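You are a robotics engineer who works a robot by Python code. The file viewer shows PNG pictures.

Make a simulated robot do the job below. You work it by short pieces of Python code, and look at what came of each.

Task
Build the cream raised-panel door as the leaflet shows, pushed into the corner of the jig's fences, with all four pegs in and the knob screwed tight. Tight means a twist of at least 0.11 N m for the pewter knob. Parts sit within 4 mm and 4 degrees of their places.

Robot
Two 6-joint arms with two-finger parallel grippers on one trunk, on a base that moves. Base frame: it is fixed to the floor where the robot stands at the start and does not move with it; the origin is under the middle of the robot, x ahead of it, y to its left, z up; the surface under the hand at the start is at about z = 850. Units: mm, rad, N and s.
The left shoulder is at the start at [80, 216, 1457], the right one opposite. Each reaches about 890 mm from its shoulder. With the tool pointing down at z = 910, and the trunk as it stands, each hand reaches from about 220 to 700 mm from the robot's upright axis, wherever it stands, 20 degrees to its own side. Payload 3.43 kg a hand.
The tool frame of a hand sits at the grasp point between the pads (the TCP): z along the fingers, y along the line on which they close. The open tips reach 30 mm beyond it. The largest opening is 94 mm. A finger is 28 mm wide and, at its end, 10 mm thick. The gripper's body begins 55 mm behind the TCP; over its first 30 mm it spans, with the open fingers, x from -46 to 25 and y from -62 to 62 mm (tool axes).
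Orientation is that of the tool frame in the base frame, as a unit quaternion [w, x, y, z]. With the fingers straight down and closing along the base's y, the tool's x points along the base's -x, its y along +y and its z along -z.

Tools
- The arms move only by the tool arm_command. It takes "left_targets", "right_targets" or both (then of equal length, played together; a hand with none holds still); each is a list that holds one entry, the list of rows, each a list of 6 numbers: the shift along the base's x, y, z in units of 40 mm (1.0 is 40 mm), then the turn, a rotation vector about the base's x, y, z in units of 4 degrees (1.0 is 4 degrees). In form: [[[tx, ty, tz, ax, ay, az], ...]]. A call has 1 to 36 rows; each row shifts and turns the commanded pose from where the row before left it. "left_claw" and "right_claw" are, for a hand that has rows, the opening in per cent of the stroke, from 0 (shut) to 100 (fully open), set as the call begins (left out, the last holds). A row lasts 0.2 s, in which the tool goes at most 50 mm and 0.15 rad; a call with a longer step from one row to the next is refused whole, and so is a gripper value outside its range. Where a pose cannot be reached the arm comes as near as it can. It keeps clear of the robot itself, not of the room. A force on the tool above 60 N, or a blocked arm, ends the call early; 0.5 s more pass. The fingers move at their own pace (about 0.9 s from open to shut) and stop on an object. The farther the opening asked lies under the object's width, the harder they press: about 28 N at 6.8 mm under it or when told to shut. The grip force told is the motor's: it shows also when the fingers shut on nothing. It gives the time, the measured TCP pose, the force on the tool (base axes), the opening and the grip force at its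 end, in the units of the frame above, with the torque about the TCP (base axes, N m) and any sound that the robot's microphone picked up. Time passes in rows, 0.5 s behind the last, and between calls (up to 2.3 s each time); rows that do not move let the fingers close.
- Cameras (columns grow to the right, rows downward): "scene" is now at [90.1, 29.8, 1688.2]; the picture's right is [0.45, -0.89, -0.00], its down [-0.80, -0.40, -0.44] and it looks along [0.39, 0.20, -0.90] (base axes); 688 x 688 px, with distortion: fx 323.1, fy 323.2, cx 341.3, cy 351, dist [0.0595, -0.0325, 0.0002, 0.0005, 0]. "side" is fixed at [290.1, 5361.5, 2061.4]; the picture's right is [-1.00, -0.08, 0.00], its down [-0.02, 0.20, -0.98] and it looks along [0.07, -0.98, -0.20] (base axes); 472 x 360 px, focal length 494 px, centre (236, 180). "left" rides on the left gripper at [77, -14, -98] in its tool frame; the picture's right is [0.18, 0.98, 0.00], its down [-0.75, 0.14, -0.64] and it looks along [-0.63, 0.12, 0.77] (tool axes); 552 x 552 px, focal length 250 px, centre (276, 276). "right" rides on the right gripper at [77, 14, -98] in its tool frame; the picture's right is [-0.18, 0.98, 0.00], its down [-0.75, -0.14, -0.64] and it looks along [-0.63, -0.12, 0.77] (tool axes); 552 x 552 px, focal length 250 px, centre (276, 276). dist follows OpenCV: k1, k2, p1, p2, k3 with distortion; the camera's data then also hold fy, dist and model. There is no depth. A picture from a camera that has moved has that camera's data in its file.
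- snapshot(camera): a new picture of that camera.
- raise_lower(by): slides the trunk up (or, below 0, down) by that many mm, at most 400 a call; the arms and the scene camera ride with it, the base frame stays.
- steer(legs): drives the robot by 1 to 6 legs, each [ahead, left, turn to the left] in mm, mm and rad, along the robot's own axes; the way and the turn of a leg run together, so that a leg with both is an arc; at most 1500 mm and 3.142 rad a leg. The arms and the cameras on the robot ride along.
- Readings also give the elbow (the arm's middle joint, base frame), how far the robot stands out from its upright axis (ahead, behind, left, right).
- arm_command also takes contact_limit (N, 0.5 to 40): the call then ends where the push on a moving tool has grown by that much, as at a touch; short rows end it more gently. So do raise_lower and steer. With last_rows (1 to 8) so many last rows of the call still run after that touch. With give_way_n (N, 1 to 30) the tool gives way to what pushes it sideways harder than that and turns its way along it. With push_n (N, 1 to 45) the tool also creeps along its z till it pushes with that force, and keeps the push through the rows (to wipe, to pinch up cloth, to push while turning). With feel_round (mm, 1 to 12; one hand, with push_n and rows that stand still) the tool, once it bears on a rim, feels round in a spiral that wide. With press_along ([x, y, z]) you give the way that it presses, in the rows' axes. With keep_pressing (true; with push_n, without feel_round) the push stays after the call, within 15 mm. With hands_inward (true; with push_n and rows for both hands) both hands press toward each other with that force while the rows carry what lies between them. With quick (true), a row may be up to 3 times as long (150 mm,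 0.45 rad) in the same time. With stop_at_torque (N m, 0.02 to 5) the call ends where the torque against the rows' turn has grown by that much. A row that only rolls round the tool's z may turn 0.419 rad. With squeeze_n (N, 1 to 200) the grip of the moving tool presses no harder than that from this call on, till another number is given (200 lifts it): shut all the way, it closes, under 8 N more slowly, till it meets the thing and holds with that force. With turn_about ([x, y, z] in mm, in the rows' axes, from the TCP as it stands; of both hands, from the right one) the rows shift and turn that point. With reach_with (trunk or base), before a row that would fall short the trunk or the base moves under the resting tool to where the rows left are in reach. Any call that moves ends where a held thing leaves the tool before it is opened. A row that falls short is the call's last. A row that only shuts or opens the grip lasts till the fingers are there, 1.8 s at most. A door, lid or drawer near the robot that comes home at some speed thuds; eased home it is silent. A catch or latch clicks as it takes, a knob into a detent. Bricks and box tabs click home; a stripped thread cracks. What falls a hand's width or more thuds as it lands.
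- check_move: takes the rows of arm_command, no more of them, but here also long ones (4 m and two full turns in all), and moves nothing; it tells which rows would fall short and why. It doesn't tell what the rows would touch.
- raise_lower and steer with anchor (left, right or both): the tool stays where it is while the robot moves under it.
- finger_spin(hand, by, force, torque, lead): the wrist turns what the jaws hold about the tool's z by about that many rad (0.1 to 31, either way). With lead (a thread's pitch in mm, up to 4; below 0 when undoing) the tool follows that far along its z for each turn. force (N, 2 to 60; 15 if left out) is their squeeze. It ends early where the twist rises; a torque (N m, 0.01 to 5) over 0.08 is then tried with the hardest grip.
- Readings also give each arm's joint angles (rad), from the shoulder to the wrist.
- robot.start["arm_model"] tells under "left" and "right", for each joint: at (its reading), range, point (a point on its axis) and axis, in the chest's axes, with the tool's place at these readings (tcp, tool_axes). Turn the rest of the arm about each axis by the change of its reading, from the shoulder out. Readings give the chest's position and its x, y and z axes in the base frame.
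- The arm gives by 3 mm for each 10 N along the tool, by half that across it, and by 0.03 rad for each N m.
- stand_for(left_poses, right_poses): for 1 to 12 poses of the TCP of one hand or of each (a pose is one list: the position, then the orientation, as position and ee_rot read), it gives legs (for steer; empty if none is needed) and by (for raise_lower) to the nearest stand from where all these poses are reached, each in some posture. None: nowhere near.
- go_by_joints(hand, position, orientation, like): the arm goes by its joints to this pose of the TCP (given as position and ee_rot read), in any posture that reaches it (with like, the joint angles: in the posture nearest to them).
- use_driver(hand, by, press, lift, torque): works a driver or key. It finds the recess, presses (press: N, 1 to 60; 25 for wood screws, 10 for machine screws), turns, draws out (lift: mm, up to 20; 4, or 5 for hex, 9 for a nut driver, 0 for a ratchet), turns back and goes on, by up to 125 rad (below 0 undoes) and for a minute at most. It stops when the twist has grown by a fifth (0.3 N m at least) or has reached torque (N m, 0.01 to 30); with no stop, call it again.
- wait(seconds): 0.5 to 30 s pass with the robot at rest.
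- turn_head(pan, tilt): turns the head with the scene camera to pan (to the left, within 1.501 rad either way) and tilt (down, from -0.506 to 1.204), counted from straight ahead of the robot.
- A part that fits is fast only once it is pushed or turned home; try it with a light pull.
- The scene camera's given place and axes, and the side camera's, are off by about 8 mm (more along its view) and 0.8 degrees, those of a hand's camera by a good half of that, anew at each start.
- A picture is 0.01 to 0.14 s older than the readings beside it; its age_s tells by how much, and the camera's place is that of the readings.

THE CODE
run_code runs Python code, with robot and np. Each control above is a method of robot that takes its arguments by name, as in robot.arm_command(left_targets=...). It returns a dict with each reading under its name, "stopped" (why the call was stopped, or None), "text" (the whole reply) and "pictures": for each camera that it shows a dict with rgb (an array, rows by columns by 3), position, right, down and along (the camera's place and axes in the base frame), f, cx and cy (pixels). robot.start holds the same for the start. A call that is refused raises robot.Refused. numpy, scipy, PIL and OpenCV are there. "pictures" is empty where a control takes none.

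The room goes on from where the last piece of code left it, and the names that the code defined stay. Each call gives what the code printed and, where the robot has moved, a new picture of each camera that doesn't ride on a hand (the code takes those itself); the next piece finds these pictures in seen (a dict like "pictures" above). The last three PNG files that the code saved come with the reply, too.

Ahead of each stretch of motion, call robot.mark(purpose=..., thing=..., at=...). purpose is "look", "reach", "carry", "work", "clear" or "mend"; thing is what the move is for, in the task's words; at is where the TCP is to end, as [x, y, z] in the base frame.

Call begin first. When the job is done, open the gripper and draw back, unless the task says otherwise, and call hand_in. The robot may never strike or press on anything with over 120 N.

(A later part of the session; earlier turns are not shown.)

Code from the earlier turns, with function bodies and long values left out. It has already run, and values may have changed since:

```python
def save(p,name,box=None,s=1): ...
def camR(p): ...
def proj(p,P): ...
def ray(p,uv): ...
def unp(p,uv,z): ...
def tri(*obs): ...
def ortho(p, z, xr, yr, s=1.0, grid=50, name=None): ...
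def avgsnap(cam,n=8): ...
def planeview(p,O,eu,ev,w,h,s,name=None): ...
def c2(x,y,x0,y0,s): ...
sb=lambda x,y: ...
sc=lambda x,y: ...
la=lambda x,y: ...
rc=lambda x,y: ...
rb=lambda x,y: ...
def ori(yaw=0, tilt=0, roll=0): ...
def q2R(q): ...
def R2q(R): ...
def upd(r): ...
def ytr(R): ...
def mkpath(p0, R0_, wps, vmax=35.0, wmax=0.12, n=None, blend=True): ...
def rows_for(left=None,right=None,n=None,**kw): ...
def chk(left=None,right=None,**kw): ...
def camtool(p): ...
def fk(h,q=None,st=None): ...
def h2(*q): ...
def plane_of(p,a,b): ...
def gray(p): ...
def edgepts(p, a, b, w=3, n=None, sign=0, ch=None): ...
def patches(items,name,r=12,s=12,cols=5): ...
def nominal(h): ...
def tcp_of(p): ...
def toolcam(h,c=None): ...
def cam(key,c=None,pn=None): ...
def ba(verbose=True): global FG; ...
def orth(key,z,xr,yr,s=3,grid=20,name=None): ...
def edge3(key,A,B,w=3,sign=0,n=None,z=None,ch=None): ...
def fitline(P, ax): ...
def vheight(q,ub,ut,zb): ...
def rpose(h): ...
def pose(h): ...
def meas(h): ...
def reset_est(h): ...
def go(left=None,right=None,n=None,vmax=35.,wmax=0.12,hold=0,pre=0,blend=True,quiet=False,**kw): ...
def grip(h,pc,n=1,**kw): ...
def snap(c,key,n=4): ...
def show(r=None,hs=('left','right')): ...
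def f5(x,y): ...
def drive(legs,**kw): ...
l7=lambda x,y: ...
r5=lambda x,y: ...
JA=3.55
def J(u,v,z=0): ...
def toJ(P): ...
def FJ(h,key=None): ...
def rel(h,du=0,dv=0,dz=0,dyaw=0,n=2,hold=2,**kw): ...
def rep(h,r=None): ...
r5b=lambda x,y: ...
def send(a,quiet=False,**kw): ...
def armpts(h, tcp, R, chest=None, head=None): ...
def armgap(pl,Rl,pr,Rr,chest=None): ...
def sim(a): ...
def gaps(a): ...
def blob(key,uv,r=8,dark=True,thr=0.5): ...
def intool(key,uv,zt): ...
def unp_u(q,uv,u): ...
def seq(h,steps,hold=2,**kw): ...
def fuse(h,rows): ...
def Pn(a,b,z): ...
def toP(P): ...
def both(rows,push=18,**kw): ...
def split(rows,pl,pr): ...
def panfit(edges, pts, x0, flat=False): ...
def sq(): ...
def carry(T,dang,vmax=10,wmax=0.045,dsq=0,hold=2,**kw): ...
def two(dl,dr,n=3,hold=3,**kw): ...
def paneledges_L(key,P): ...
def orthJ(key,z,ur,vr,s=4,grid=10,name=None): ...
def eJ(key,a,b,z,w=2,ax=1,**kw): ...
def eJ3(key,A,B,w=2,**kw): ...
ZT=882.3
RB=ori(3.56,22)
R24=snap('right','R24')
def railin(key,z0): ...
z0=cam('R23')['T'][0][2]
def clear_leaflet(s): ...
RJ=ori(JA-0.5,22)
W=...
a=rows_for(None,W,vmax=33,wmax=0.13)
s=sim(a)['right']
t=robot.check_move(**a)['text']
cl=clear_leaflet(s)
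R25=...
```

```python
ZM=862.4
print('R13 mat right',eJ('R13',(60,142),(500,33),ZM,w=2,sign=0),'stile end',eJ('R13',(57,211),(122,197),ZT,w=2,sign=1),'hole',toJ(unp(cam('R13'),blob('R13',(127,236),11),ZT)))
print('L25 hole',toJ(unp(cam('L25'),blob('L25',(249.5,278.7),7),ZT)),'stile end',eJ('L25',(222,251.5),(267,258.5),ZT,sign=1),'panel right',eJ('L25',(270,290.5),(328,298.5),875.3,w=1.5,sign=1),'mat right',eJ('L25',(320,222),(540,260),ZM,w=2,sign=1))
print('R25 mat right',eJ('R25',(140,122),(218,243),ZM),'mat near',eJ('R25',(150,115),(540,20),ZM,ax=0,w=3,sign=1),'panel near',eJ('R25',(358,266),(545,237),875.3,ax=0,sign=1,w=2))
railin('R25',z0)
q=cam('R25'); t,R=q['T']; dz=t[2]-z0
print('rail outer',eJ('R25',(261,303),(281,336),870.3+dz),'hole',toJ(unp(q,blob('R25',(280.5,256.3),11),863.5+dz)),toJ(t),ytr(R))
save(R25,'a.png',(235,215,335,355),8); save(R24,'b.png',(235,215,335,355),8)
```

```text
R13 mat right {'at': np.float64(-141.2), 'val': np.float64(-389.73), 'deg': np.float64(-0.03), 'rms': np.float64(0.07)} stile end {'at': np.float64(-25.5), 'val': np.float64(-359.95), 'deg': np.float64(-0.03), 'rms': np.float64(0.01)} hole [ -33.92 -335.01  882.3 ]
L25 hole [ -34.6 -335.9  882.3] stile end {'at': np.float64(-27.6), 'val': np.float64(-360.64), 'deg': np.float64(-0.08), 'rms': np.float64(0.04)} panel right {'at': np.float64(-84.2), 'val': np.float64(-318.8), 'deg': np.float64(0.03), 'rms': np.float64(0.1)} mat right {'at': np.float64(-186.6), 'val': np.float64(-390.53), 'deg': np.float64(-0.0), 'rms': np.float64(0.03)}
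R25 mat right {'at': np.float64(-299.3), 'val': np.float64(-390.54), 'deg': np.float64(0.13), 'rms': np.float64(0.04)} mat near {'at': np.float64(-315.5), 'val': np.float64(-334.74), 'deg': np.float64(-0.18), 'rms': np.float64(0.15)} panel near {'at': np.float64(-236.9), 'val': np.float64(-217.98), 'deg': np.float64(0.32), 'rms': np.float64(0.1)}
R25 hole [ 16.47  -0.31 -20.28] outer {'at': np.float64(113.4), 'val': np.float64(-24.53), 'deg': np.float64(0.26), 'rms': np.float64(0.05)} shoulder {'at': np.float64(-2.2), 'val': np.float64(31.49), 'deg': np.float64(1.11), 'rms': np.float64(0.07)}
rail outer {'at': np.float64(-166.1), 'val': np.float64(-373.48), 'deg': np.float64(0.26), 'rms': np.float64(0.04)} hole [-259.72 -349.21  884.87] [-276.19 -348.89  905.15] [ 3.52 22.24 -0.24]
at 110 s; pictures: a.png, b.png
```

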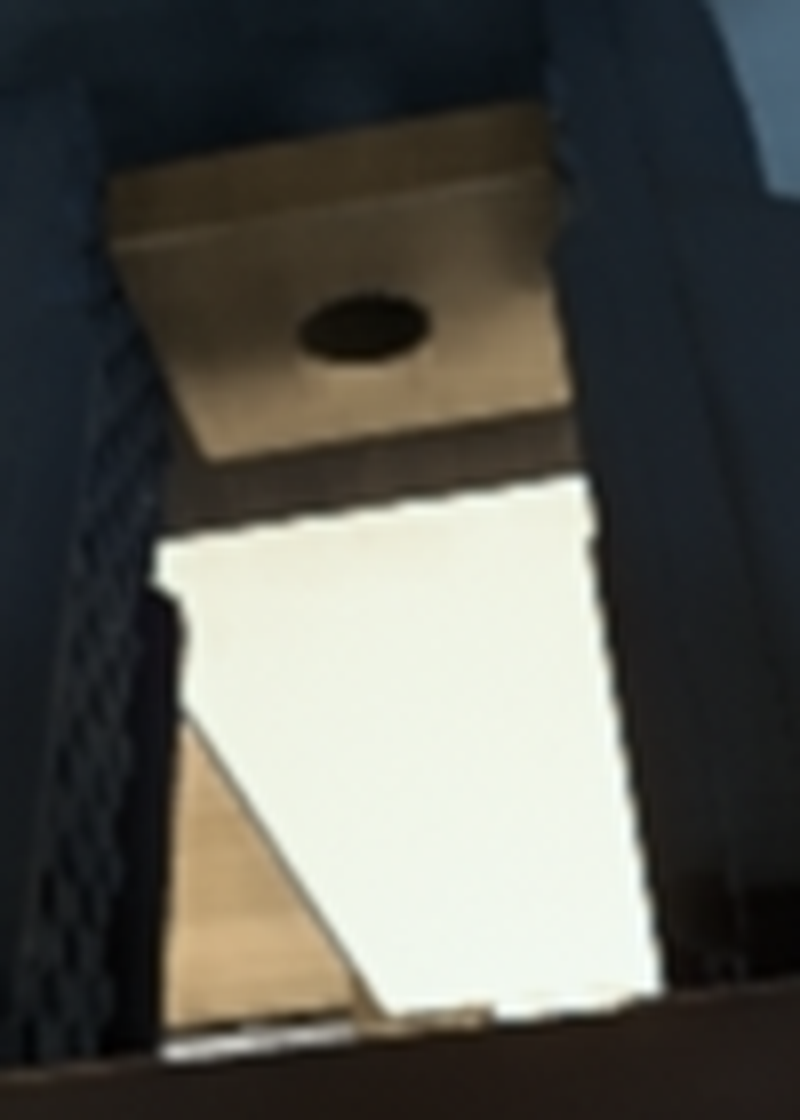

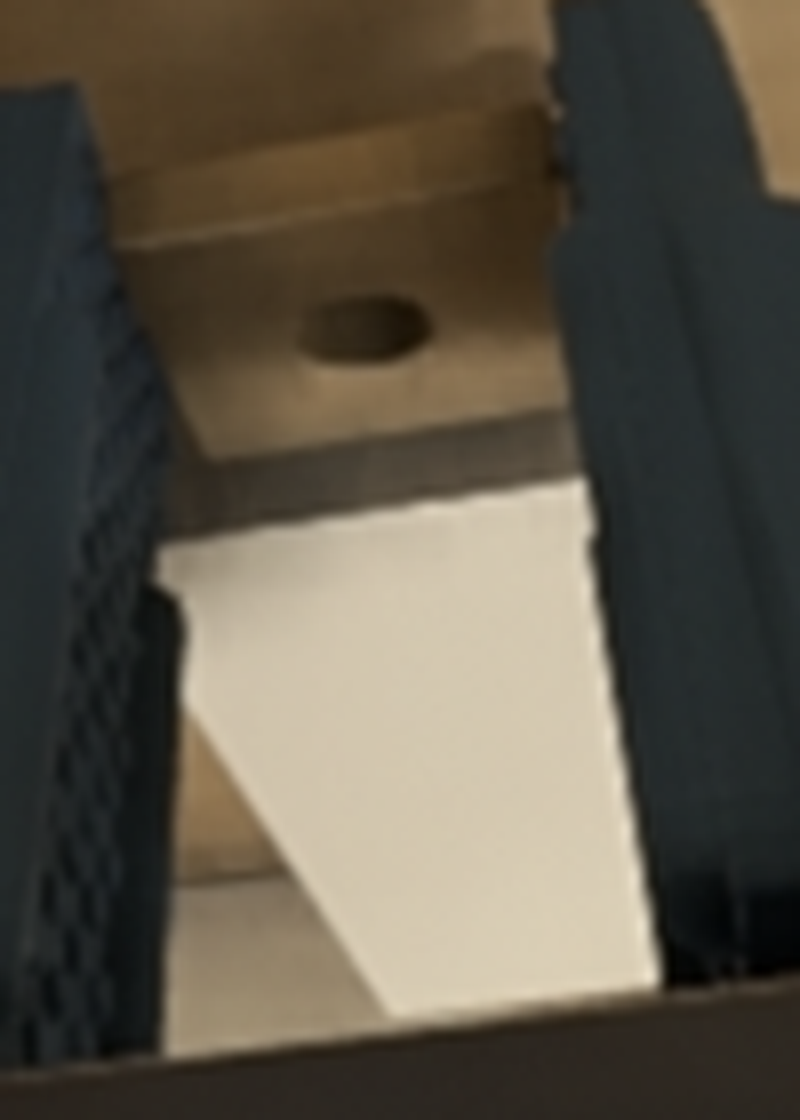

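```python
RJ=ori(3.52-0.24,22.2,0)
r=go(right=[(J(-277.5,-347.5,898),RJ),(J(-277.5,-347,895.9),RJ)],vmax=4,hold=2,quiet=True); rep('right',r)
robot.mark(purpose='work',thing='right rail',at=J(-241.5,-336,896).tolist())
p=toJ(pose('right')[0])
r=seq('right',[(0,-336.1-p[1],0,4)],contact_limit=5)
R26=snap('right','R26'); save(R26,'a.png',(235,215,335,355),8)
def railJ(key):
    q=cam(key); t,R=q['T']
    print('mat right',eJ3(key,(-312,-390,ZM),(-262,-390,ZM),3),'rail outer',eJ(key,(261,303),(281,336),ZT),'hole',toJ(unp(q,blob(key,(280.5,256.3),11),ZT-6.8)),toJ(t),ytr(R))
railJ('R26')
```

```text
right stop: None J [-278.05 -347.04  896.5 ] meas [-278.72 -347.08  897.22] ytr [ 3.38 22.16 -0.12] F [-0.41 -0.17 -1.6 ] mean [ 0.34 -0.02 -1.11] T [-0.01, 0.1, -0.01] w 30.3 []
right stop: None J [-278.06 -336.01  896.41] meas [-278.06 -335.9   896.3 ] ytr [ 3.46 22.16 -0.13] F [-0.09 -1.5  -0.9 ] mean [ 0.23 -0.02 -1.66] T [-0.03, 0.2, 0.0] w 30.3 []
mat right {'at': np.float64(-289.9), 'val': np.float64(-389.8), 'deg': np.float64(0.09), 'rms': np.float64(0.03)} rail outer {'at': np.float64(-166.5), 'val': np.float64(-360.89), 'deg': np.float64(0.21), 'rms': np.float64(0.05)} hole [-260.71 -336.24  875.5 ] [-278.06 -335.96  896.35] [ 3.5  22.17 -0.13]
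at 112 s; pictures: scene, side, a.png
```

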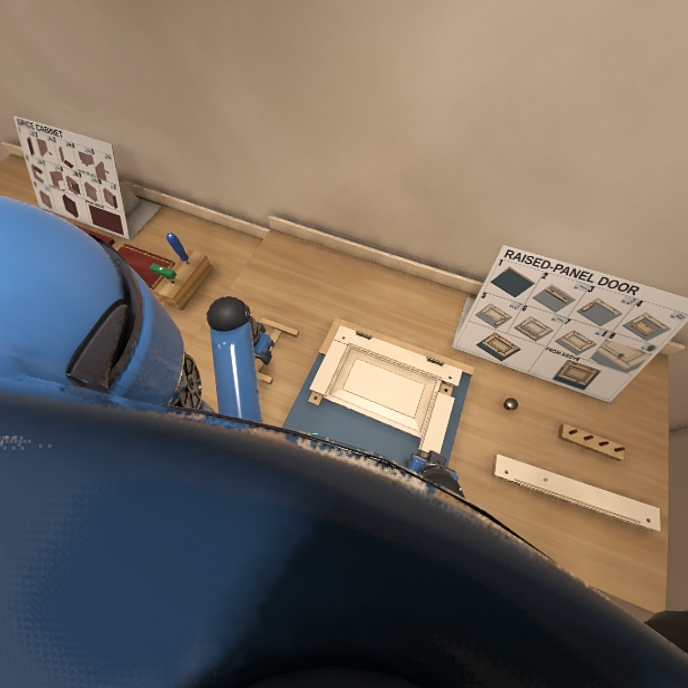

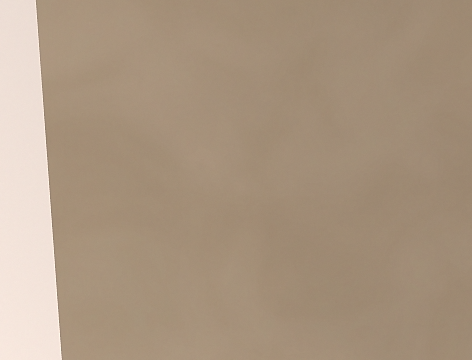

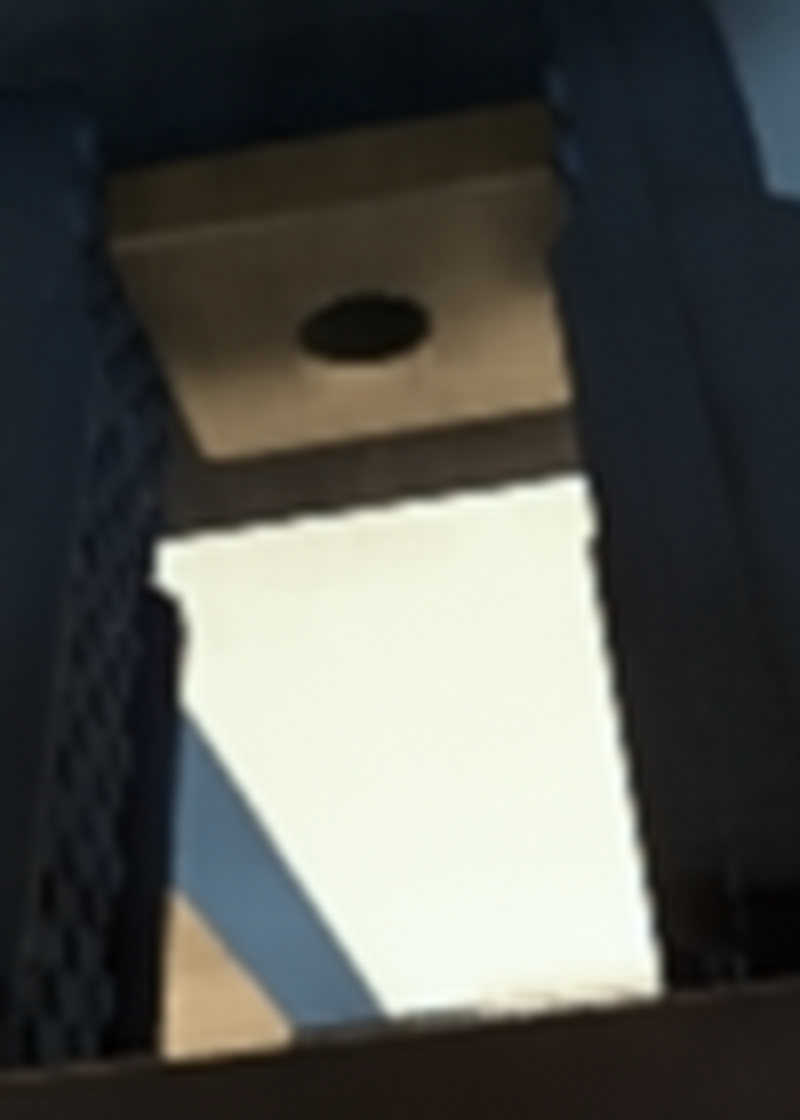

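```python
print('mat right far',eJ('R26',c2(185,900,235,215,8),c2(285,1020,235,215,8),ZM,n=3))
r=seq('right',[(3,0.8,-0.7,1),(9,0,0,3),(22,0,0,5)],contact_limit=9)
R27=snap('right','R27'); save(R27,'a.png',(235,215,335,355),8); railJ('R27')
S12=snap('scene','S12',8); save(S12,'b.png',(290,310,490,490),5)
```

```text
mat right far {'at': np.float64(-51.8), 'val': np.float64(-389.35), 'deg': np.float64(0.13), 'rms': np.float64(0.08)}
right stop: None J [-244.   -335.49  895.88] meas [-243.93 -335.82  896.09] ytr [ 3.5  22.04 -0.22] F [ 0.42  0.27 -2.5 ] mean [-0.59 -0.01 -2.12] T [-0.03, 0.14, 0.0] w 30.3 []
mat right {'at': np.float64(-290.4), 'val': np.float64(-390.38), 'deg': np.float64(0.27), 'rms': np.float64(0.01)} rail outer {'at': np.float64(-134.5), 'val': np.float64(-360.39), 'deg': np.float64(0.21), 'rms': np.float64(0.05)} hole [-227.25 -335.93  875.5 ] [-243.97 -335.65  895.99] [ 3.51 21.99 -0.26]
at 115 s; pictures: scene, side, a.png, b.png
```

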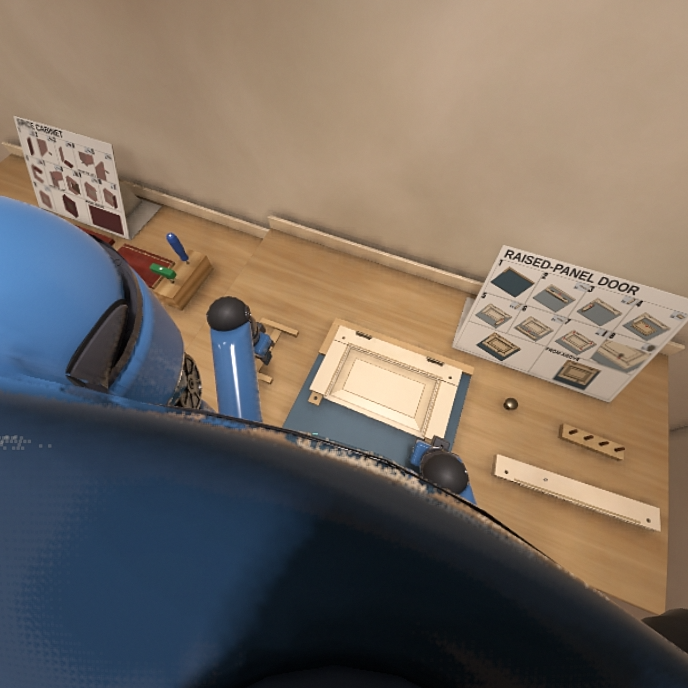

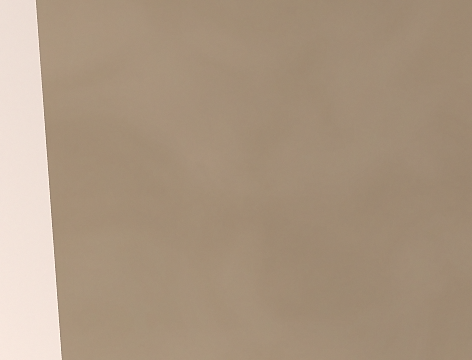

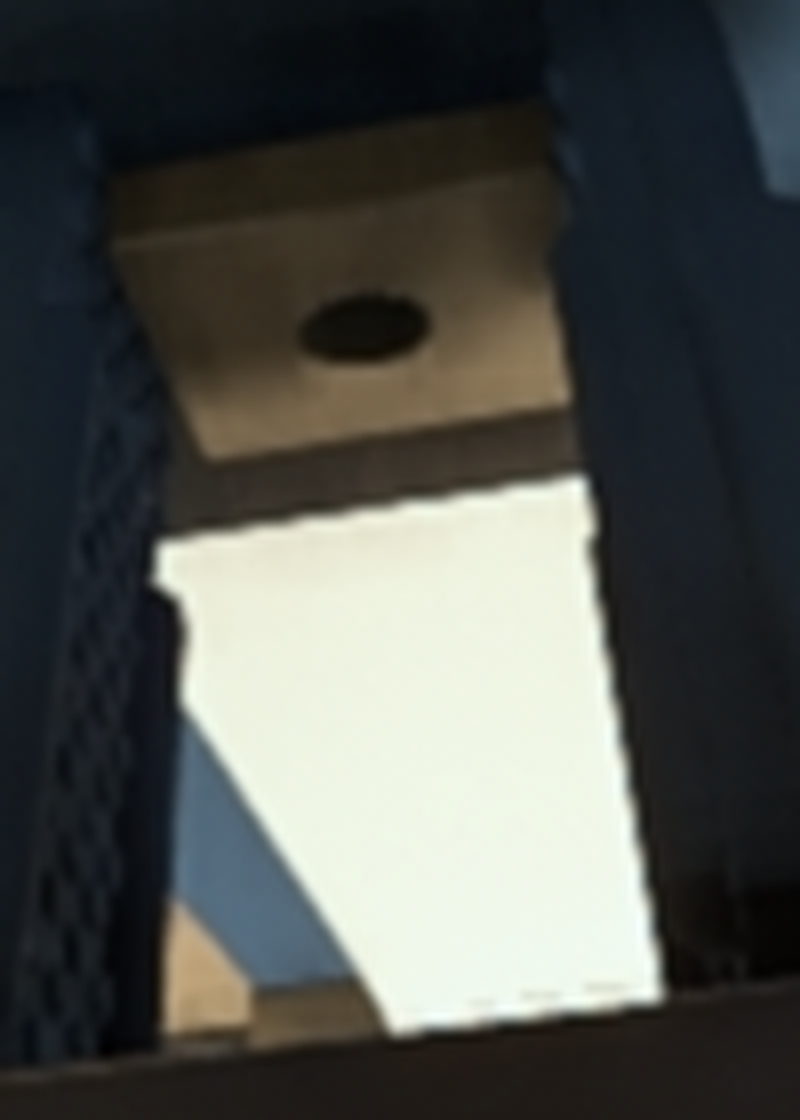

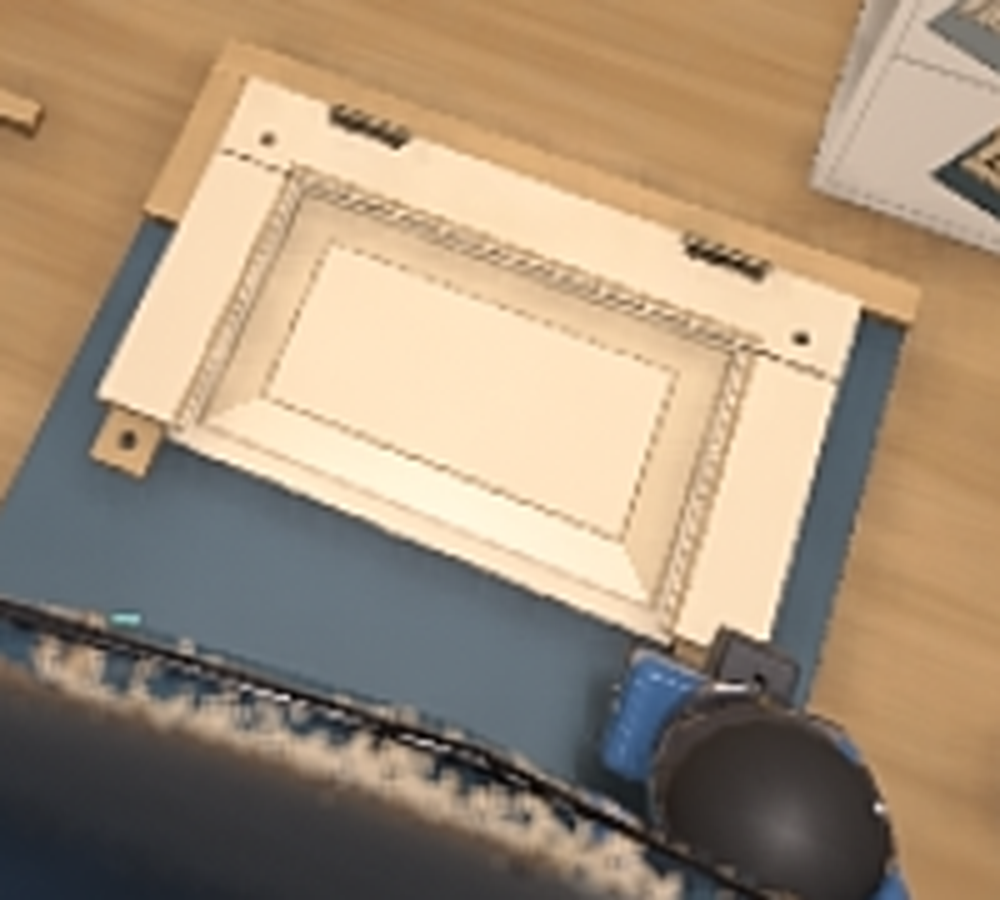

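```python
r=seq('right',[(4.8,0.2,-0.7,3)],contact_limit=10)
R28=snap('right','R28'); railJ('R28')
S13=snap('scene','S13',8); save(S13,'b.png',(290,310,490,490),5)
L27=snap('left','L27'); orthJ('L27',ZT,(-260,30),(-110,40),4.5,10,'a.png')
print('left rail outer',eJ3('L27',(-110,0,ZT),(-200,0,ZT),2.5,sign=-1),'mat left',eJ3('L27',(-120,25,ZM),(-290,25,ZM),2.5),'hole',toJ(unp(cam('L27'),blob('L27',(27,112),14),ZT-6.8)))
```

```text
right stop: None J [-239.2  -335.29  895.18] meas [-241.25 -334.82  896.48] ytr [ 3.5  22.04 -0.22] F [-6.13  1.38 -0.1 ] mean [-5.52  0.92 -0.03] T [0.0, 0.09, 0.04] w 30.3 []
mat right {'at': np.float64(-290.4), 'val': np.float64(-390.68), 'deg': np.float64(0.14), 'rms': np.float64(0.01)} rail outer {'at': np.float64(-129.8), 'val': np.float64(-359.93), 'deg': np.float64(0.01), 'rms': np.float64(0.04)} hole [-223.6  -335.32  875.5 ] [-240.23 -335.05  895.83] [ 3.55 22.19 -0.24]
left rail outer {'at': np.float64(-159.4), 'val': np.float64(-0.62), 'deg': np.float64(-0.01), 'rms': np.float64(0.04)} mat left {'at': np.float64(-217.7), 'val': np.float64(23.81), 'deg': np.float64(0.05), 'rms': np.float64(0.04)} hole [-226.76  -25.64  875.5 ]
at 116 s; pictures: scene, side, b.png, a.png
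```

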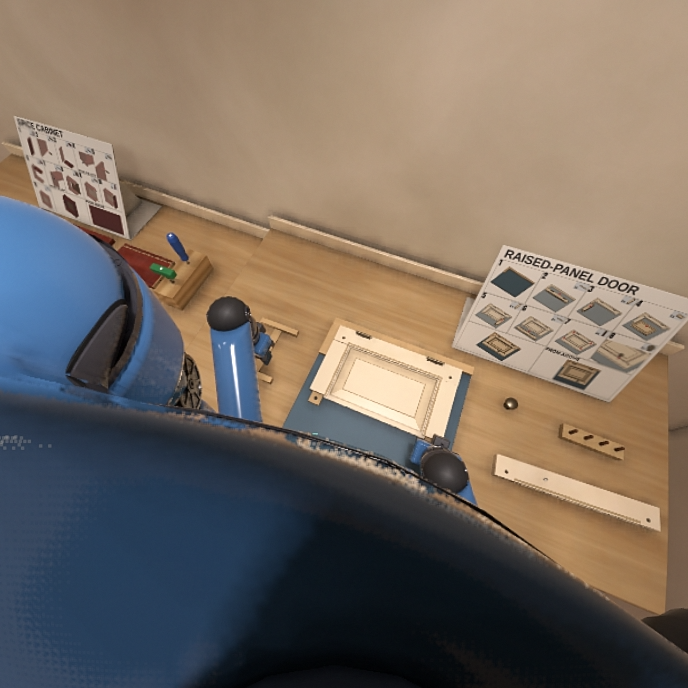

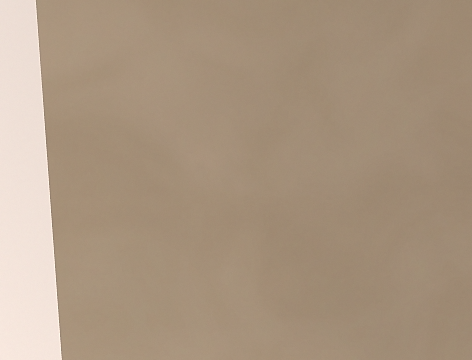

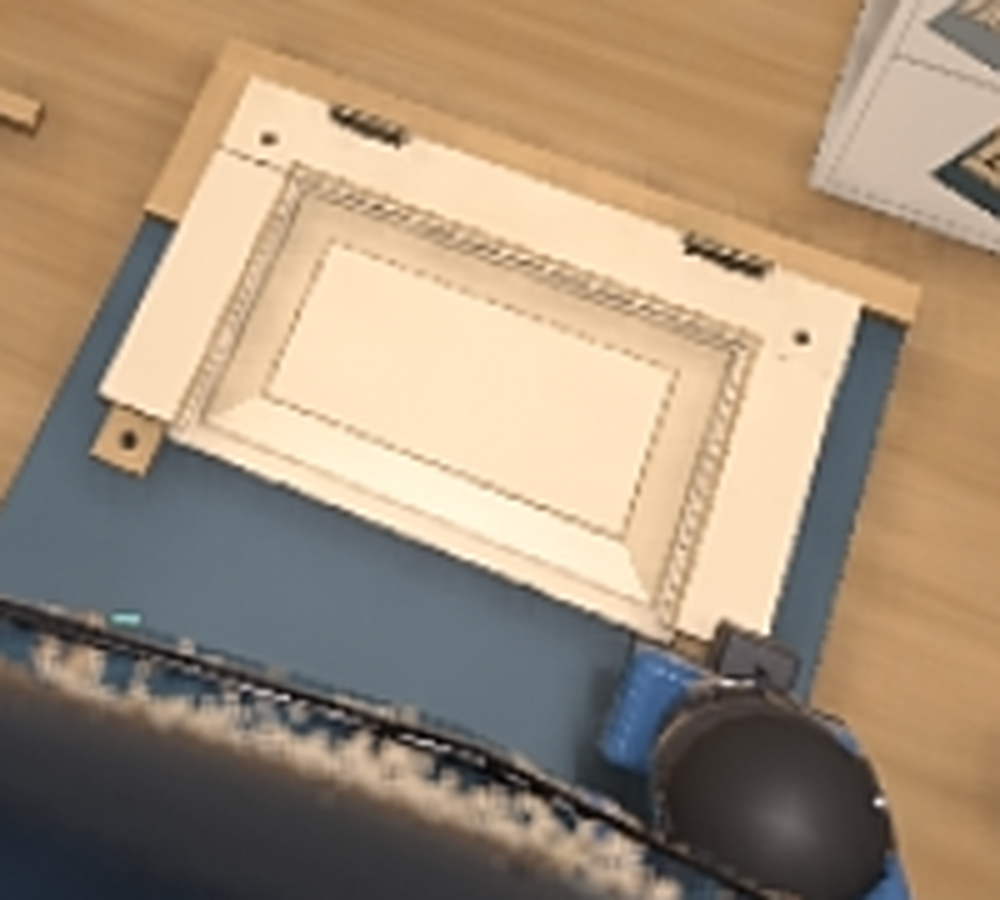

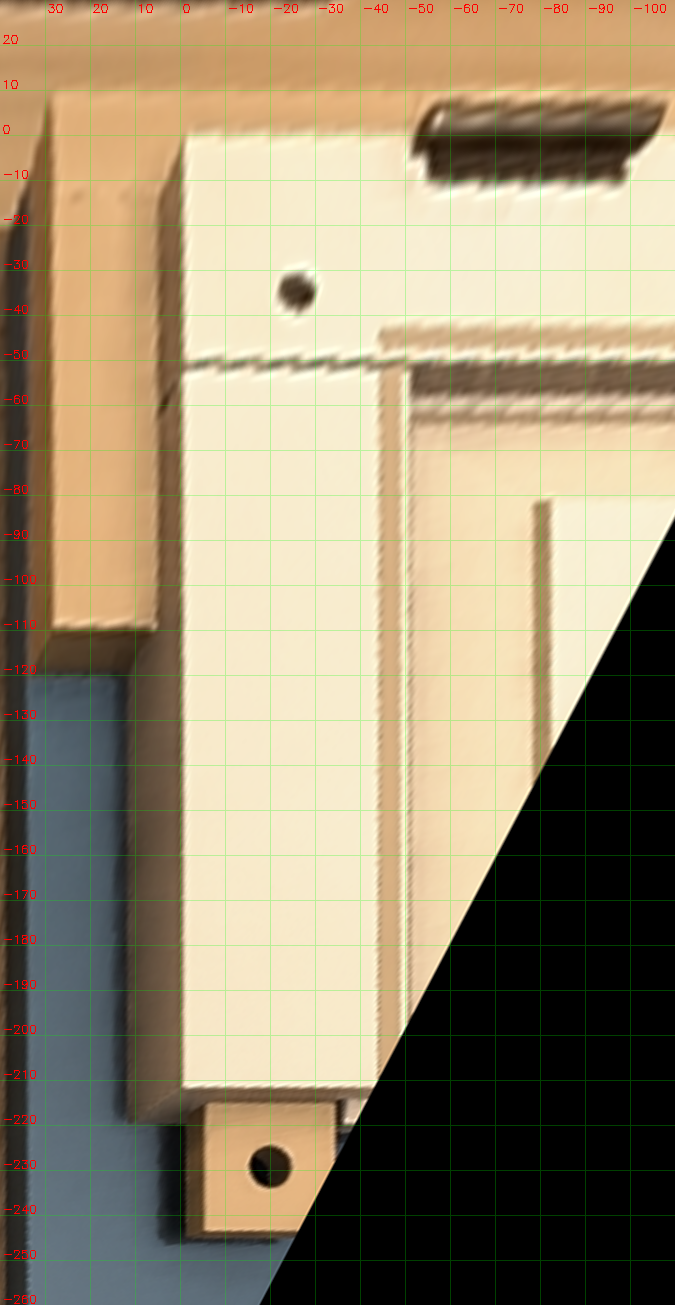

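```python
robot.mark(purpose='clear',thing='right rail',at=J(-250,-335,925).tolist())
r=seq('right',[(-2.3,0,0,1)],hold=2,right_claw=46)
robot.mark(purpose='reach',thing='knob stile',at=[506,-63,893])
reset_est('right'); p,R=pose('right'); RK=ori(7.59-90)
W=[(J(-250,-335,922),ori(3.5,20)),((490,200,945),ori(-20,10)),((520,50,945),ori(-55,2)),((505,-55,940),RK)]
a=rows_for(None,W,vmax=36,wmax=0.13); t=robot.check_move(**a)['text']; print(len(a['right_targets'][0]),t)
if t.startswith('every row'):
    r=send(a,right_claw=46 if False else 78)  if False else None
    a1={'right_targets':[a['right_targets'][0]]}
print(a['right_targets'][0][:4])
```

```text
right stop: None J [-241.7  -335.18  895.92] meas [-241.78 -335.13  896.22] ytr [ 3.53 22.14 -0.23] F [ 0.25 -0.82 -0.2 ] mean [-0.38 -0.02 -0.02] T [0.01, 0.05, 0.0] w 43.1 []
15 every row is in reach
[[-0.09120948108822517, -0.004178768714957926, 0.2861637631442761, 0.009140162950684231, 0.24377210305049918, 0.0041881185372749765], [0.13229400861665824, -0.2383454984272774, 0.3377225224537028, 0.05417093393492676, 0.5558830970711895, -0.584865349365484], [0.3631824563752133, -0.4307443364366648, 0.2385060586565544, 0.1005762798768892, 0.6936625275928495, -1.6314773060654488], [0.44765307693870116, -0.48745770138441313, 0.16008537116933325, 0.10057627987688951, 0.6936625275928503, -1.6314773060654517]]
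at 117 s; pictures: scene, side
```

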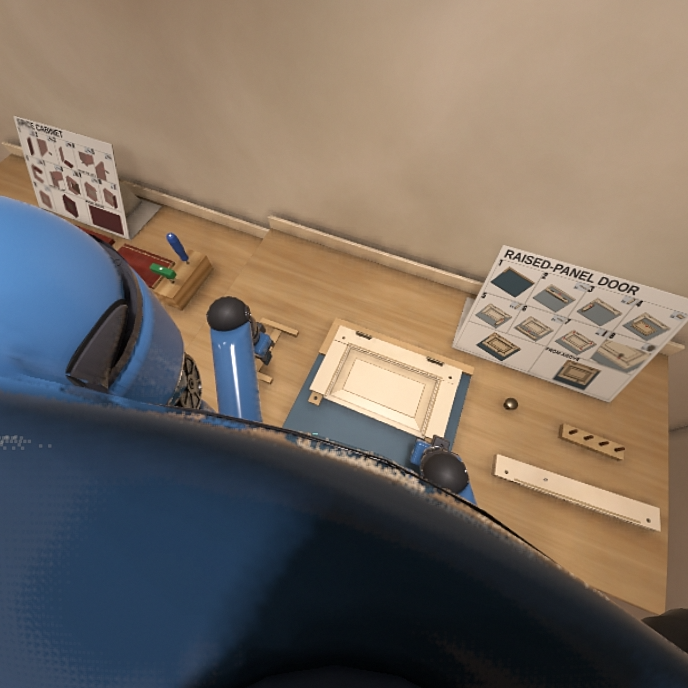

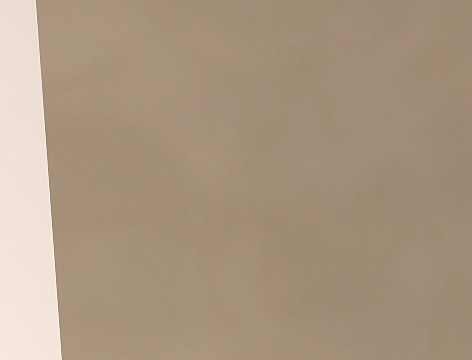

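```python
W=[(J(-252,-335,933),ori(3.5,20)),((490,200,948),ori(-20,10)),((520,50,945),ori(-55,2)),((505,-55,940),RK)]
a=rows_for(None,W,vmax=33,wmax=0.13); t=robot.check_move(**a)['text']; print(t,np.array(a['right_targets'][0][:3])[:,:3]*40)
if t.startswith('every row'):
    r=send(a,right_claw=78)
    R29=snap('right','R29'); save(R29,'a.png',s=2); orth('R29',870.3,(440,680),(-260,60),4,10,'b.png')
```

```text
every row is in reach [[ -3.04  -0.15  10.95]
 [ -1.49  -4.21  19.72]
 [ 12.88 -15.71  10.31]]
t 121.4 stopped: None {}
  right [505.85 -54.91 939.62] read [506.1, -55.0, 939.0] ytr [-82.56, -0.17, 0.28] F [-0.6, 0.1, 0.3] T [-0.03, -0.01, -0.03] w 73.0 ff 0.0 chestz 1456.7
at 121 s; pictures: scene, side, a.png, b.png
```

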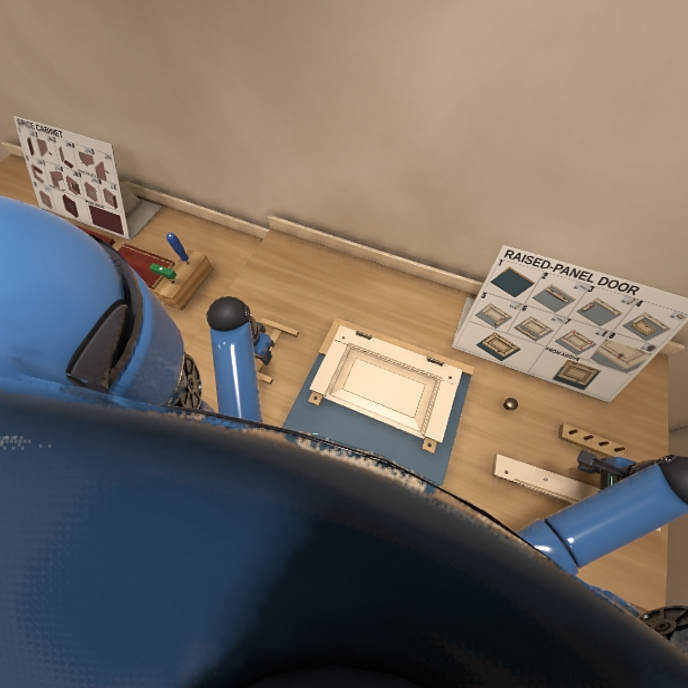

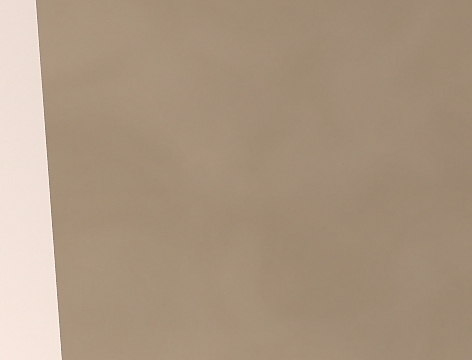

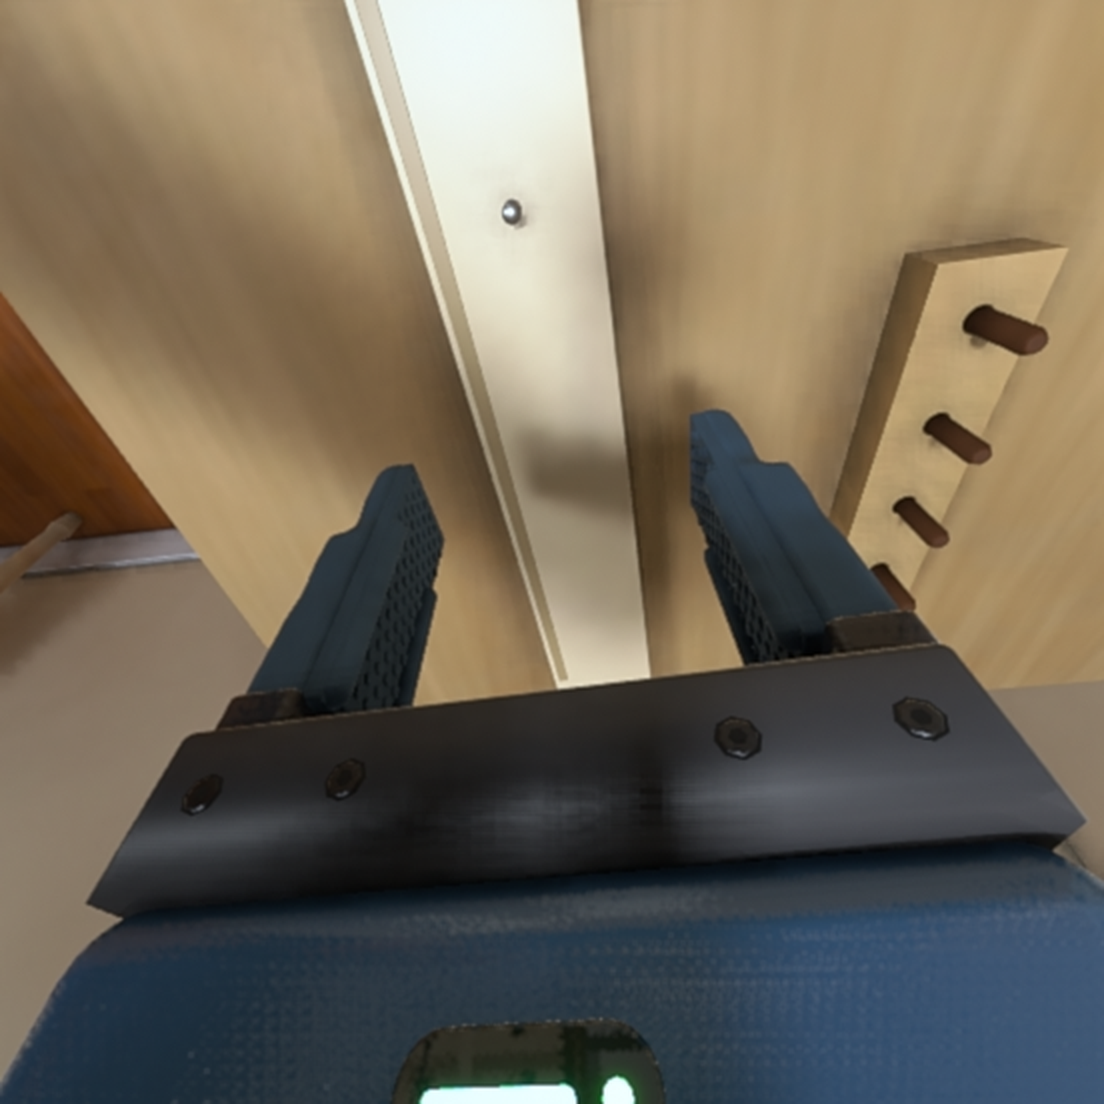

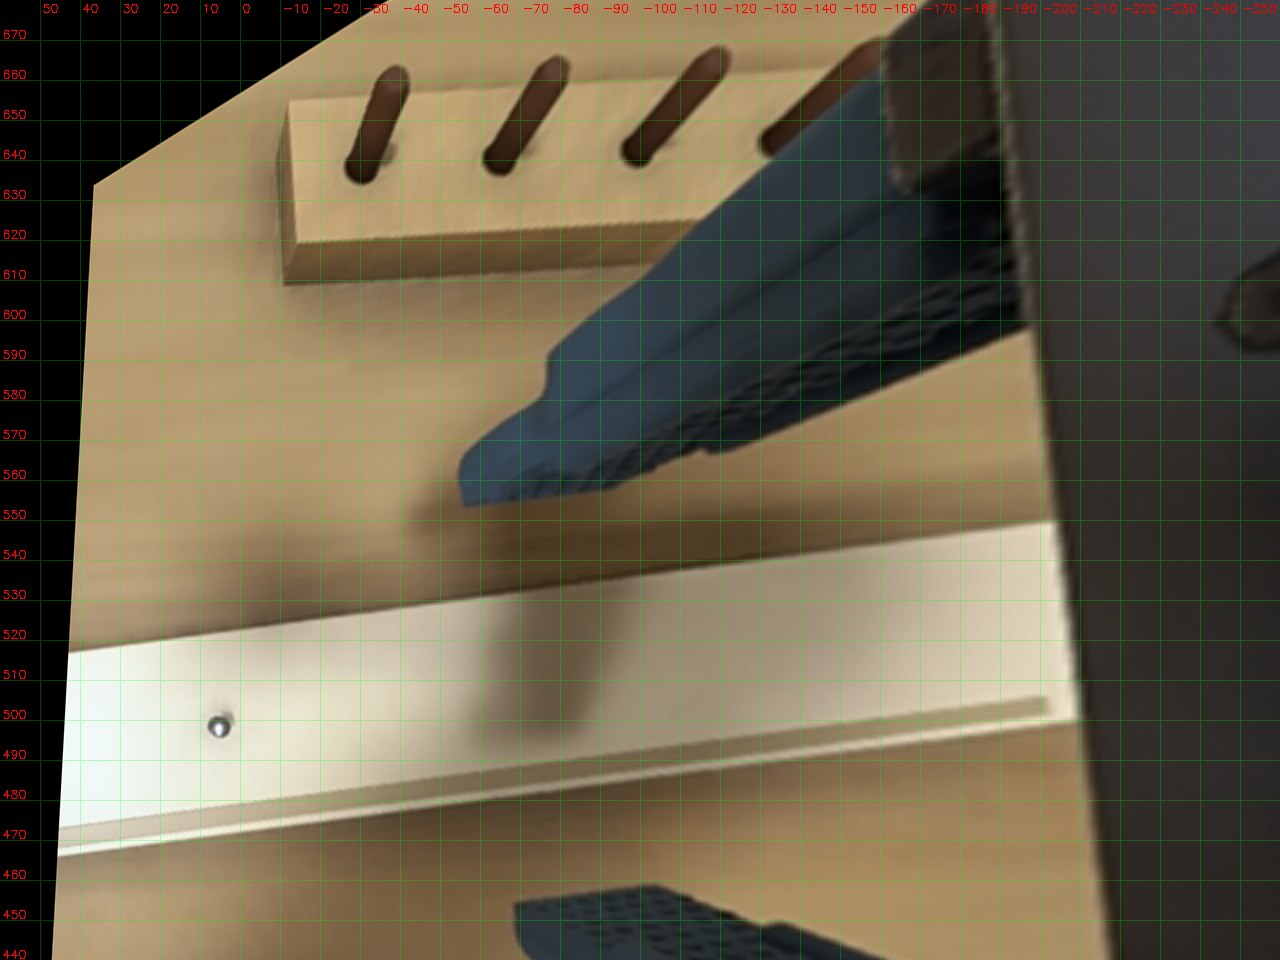

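```python
q=cam('R29')
o=fitline(unp(q,edgepts(R29,(290.5,8),(324,330),2,n=16),870.3),0); i=fitline(unp(q,edgepts(R29,(173.5,8),(276,335),1.6,n=16),870.3),0); print(o,i)
xo=o['val']-np.tan(np.radians(o['deg']))*(-63.3-o['at']); xi=i['val']-np.tan(np.radians(i['deg']))*(-63.3-i['at']); print(xo,xi,(xo-xi)*np.cos(np.radians(7.6)),(xo+xi)/2,q['T'][0],pose('right')[0])
RK=ori((o['deg']+i['deg'])/2-90); cx=(xo+xi)/2
r=go(right=[((cx,-63.3,910),RK),((cx,-63.3,893.0),RK)],vmax=16)
r=grip('right',0)
R30=snap('right','R30'); save(R30,'a.png',s=2); GK=cam('R30')['T']
tc=toolcam('right')
Eo=edgepts(R30,(308,8),(324,200),5); Ei=edgepts(R30,(139,8),(215,200),5)
for zt in(21,22,23,24): print(zt,fitline(unp(tc,Eo,zt),1),fitline(unp(tc,Ei,zt),1))
```

```text
{'at': np.float64(-42.7), 'val': np.float64(528.39), 'deg': np.float64(7.63), 'rms': np.float64(0.07)} {'at': np.float64(-41.8), 'val': np.float64(477.66), 'deg': np.float64(7.57), 'rms': np.float64(0.03)}
531.1496057712446 480.51725548869564 50.18757243952211 505.83343062997017 [506.16 -54.88 939.48] [505.85 -54.91 939.62]
t 122.8 stopped: None {}
  right [506.03 -62.68 892.85] read [505.9, -61.9, 894.0] ytr [-82.55, -0.03, -0.12] F [0.2, 0.0, 0.8] T [-0.03, 0.0, 0.03] w 73.0 ff 0.1 chestz 1456.7
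t 124.0 stopped: None {'left_mean force': [-0.11, -0.2, 0.0], 'right_mean force': [-0.1, 0.14, 0.47]}
  right [506.05 -62.34 892.96] read [505.7, -61.8, 894.4] ytr [-82.6, -0.04, -0.15] F [-0.2, -0.4, 0.1] T [-0.02, 0.03, 0.04] w 49.7 ff 28.4 chestz 1456.7
21 {'at': np.float64(59.0), 'val': np.float64(24.48), 'deg': np.float64(-0.23), 'rms': np.float64(0.05)} {'at': np.float64(68.6), 'val': np.float64(-24.61), 'deg': np.float64(-0.13), 'rms': np.float64(0.05)}
22 {'at': np.float64(58.9), 'val': np.float64(24.59), 'deg': np.float64(-0.23), 'rms': np.float64(0.05)} {'at': np.float64(68.6), 'val': np.float64(-24.93), 'deg': np.float64(-0.13), 'rms': np.float64(0.05)}
23 {'at': np.float64(58.8), 'val': np.float64(24.71), 'deg': np.float64(-0.23), 'rms': np.float64(0.05)} {'at': np.float64(68.5), 'val': np.float64(-25.25), 'deg': np.float64(-0.13), 'rms': np.float64(0.05)}
24 {'at': np.float64(58.6), 'val': np.float64(24.82), 'deg': np.float64(-0.23), 'rms': np.float64(0.05)} {'at': np.float64(68.5), 'val': np.float64(-25.56), 'deg': np.float64(-0.13), 'rms': np.float64(0.06)}
at 124 s; pictures: scene, side, a.png
```

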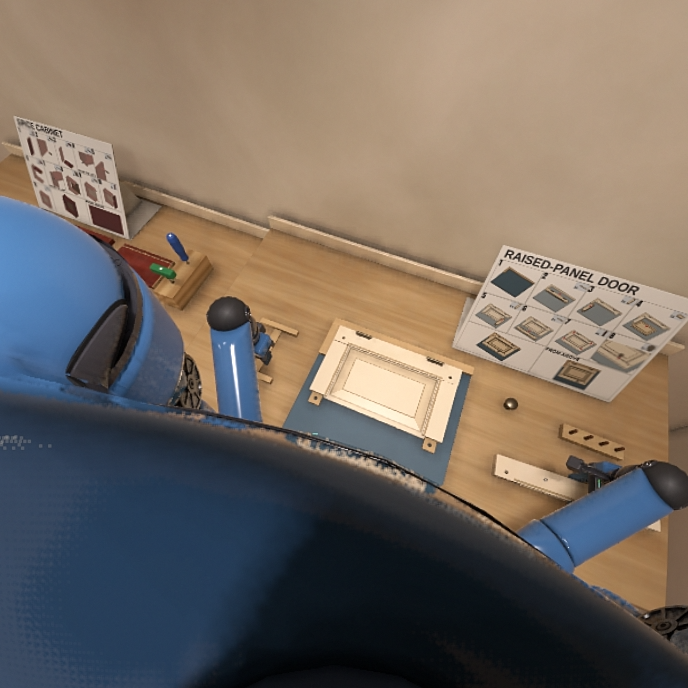

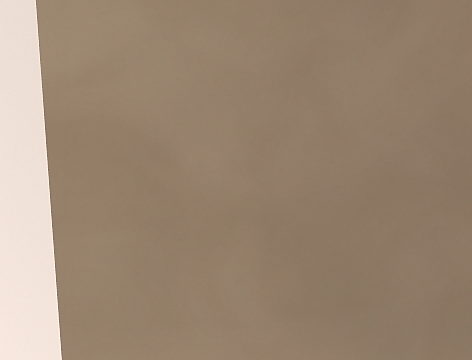

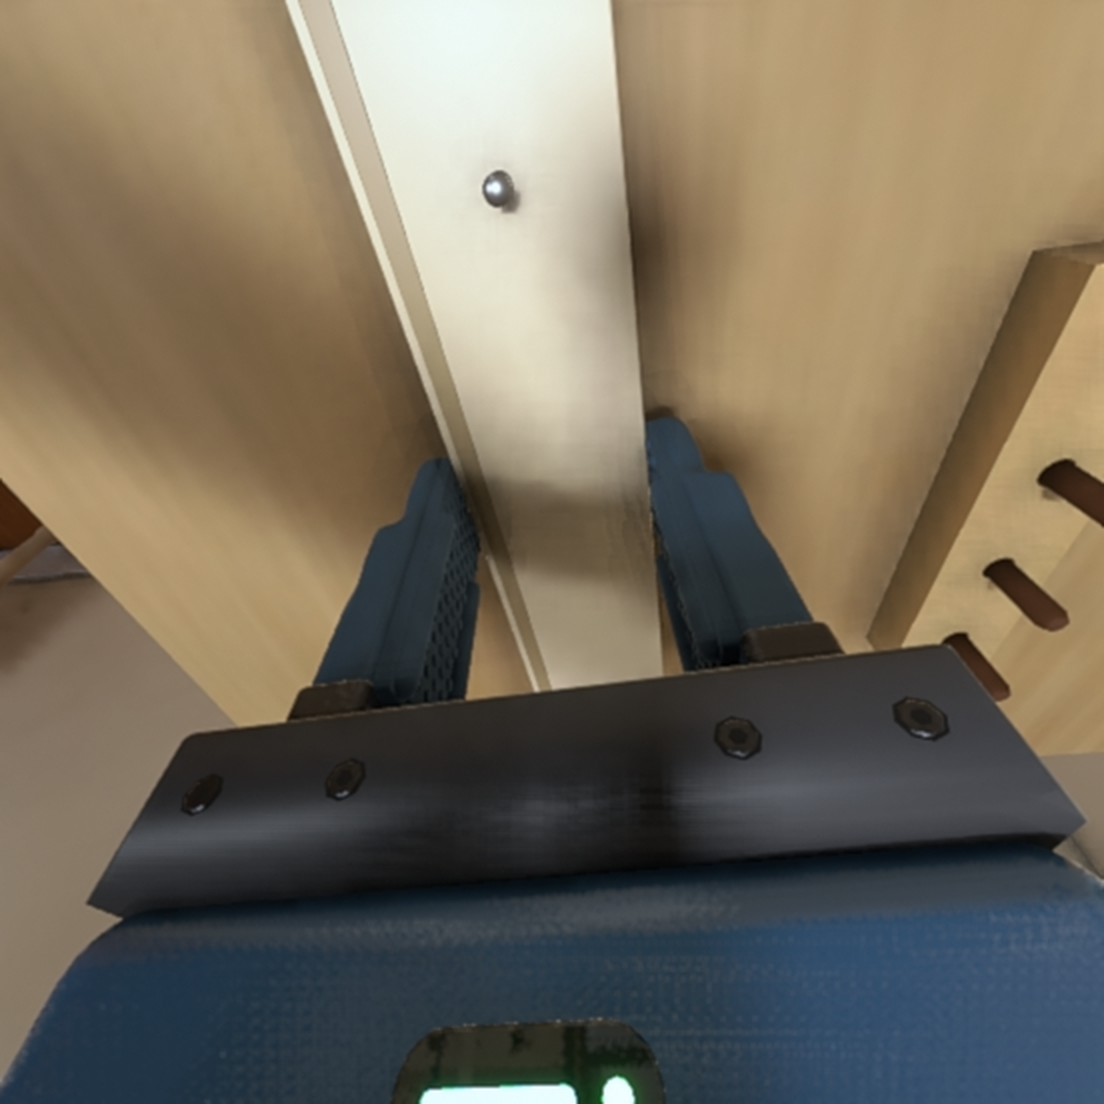

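```python
print('stud in tool',unp(tc,(248.7,94.3),23-8))
robot.mark(purpose='carry',thing='knob stile',at=J(-271,-180,905).tolist())
RS=ori(90+JA-0.18); p=pose('right')[0]
W=[(p+[0,3,35],RK),((520,60,945),ori(-35)),((510,230,945),ori(25)),((440,380,942),ori(80)),(J(-272,-180,932),RS),(J(-272,-180,912),RS)]
a=rows_for(None,W,vmax=30,wmax=0.13); t=robot.check_move(**a)['text']; print(len(a['right_targets'][0]),t,gaps(a).min())
if t.startswith('every row'):
    r=send(a); rep('right')
    R31=snap('right','R31'); L28=snap('left','L28'); S14=snap('scene','S14',8); save(R31,'a.png',s=2); save(L28,'b.png',s=2)
```

```text
stud in tool [68.84  1.89 15.  ]
28 every row is in reach 241.0
t 130.1 stopped: None {}
  right [394.38 423.72 911.81] read [394.4, 425.1, 912.0] ytr [93.46, 0.17, -0.14] F [-0.9, 0.6, -2.5] T [0.01, 0.01, 0.0] w 49.7 ff 28.0 chestz 1456.7
right stop: None J [-271.72 -179.67  911.81] meas [-271.39 -179.28  911.58] ytr [93.46  0.17 -0.14] F [-0.86  0.65 -2.5 ] mean  T [0.01, 0.01, 0.0] w 49.7 []
at 130 s; pictures: scene, side, a.png, b.png
```

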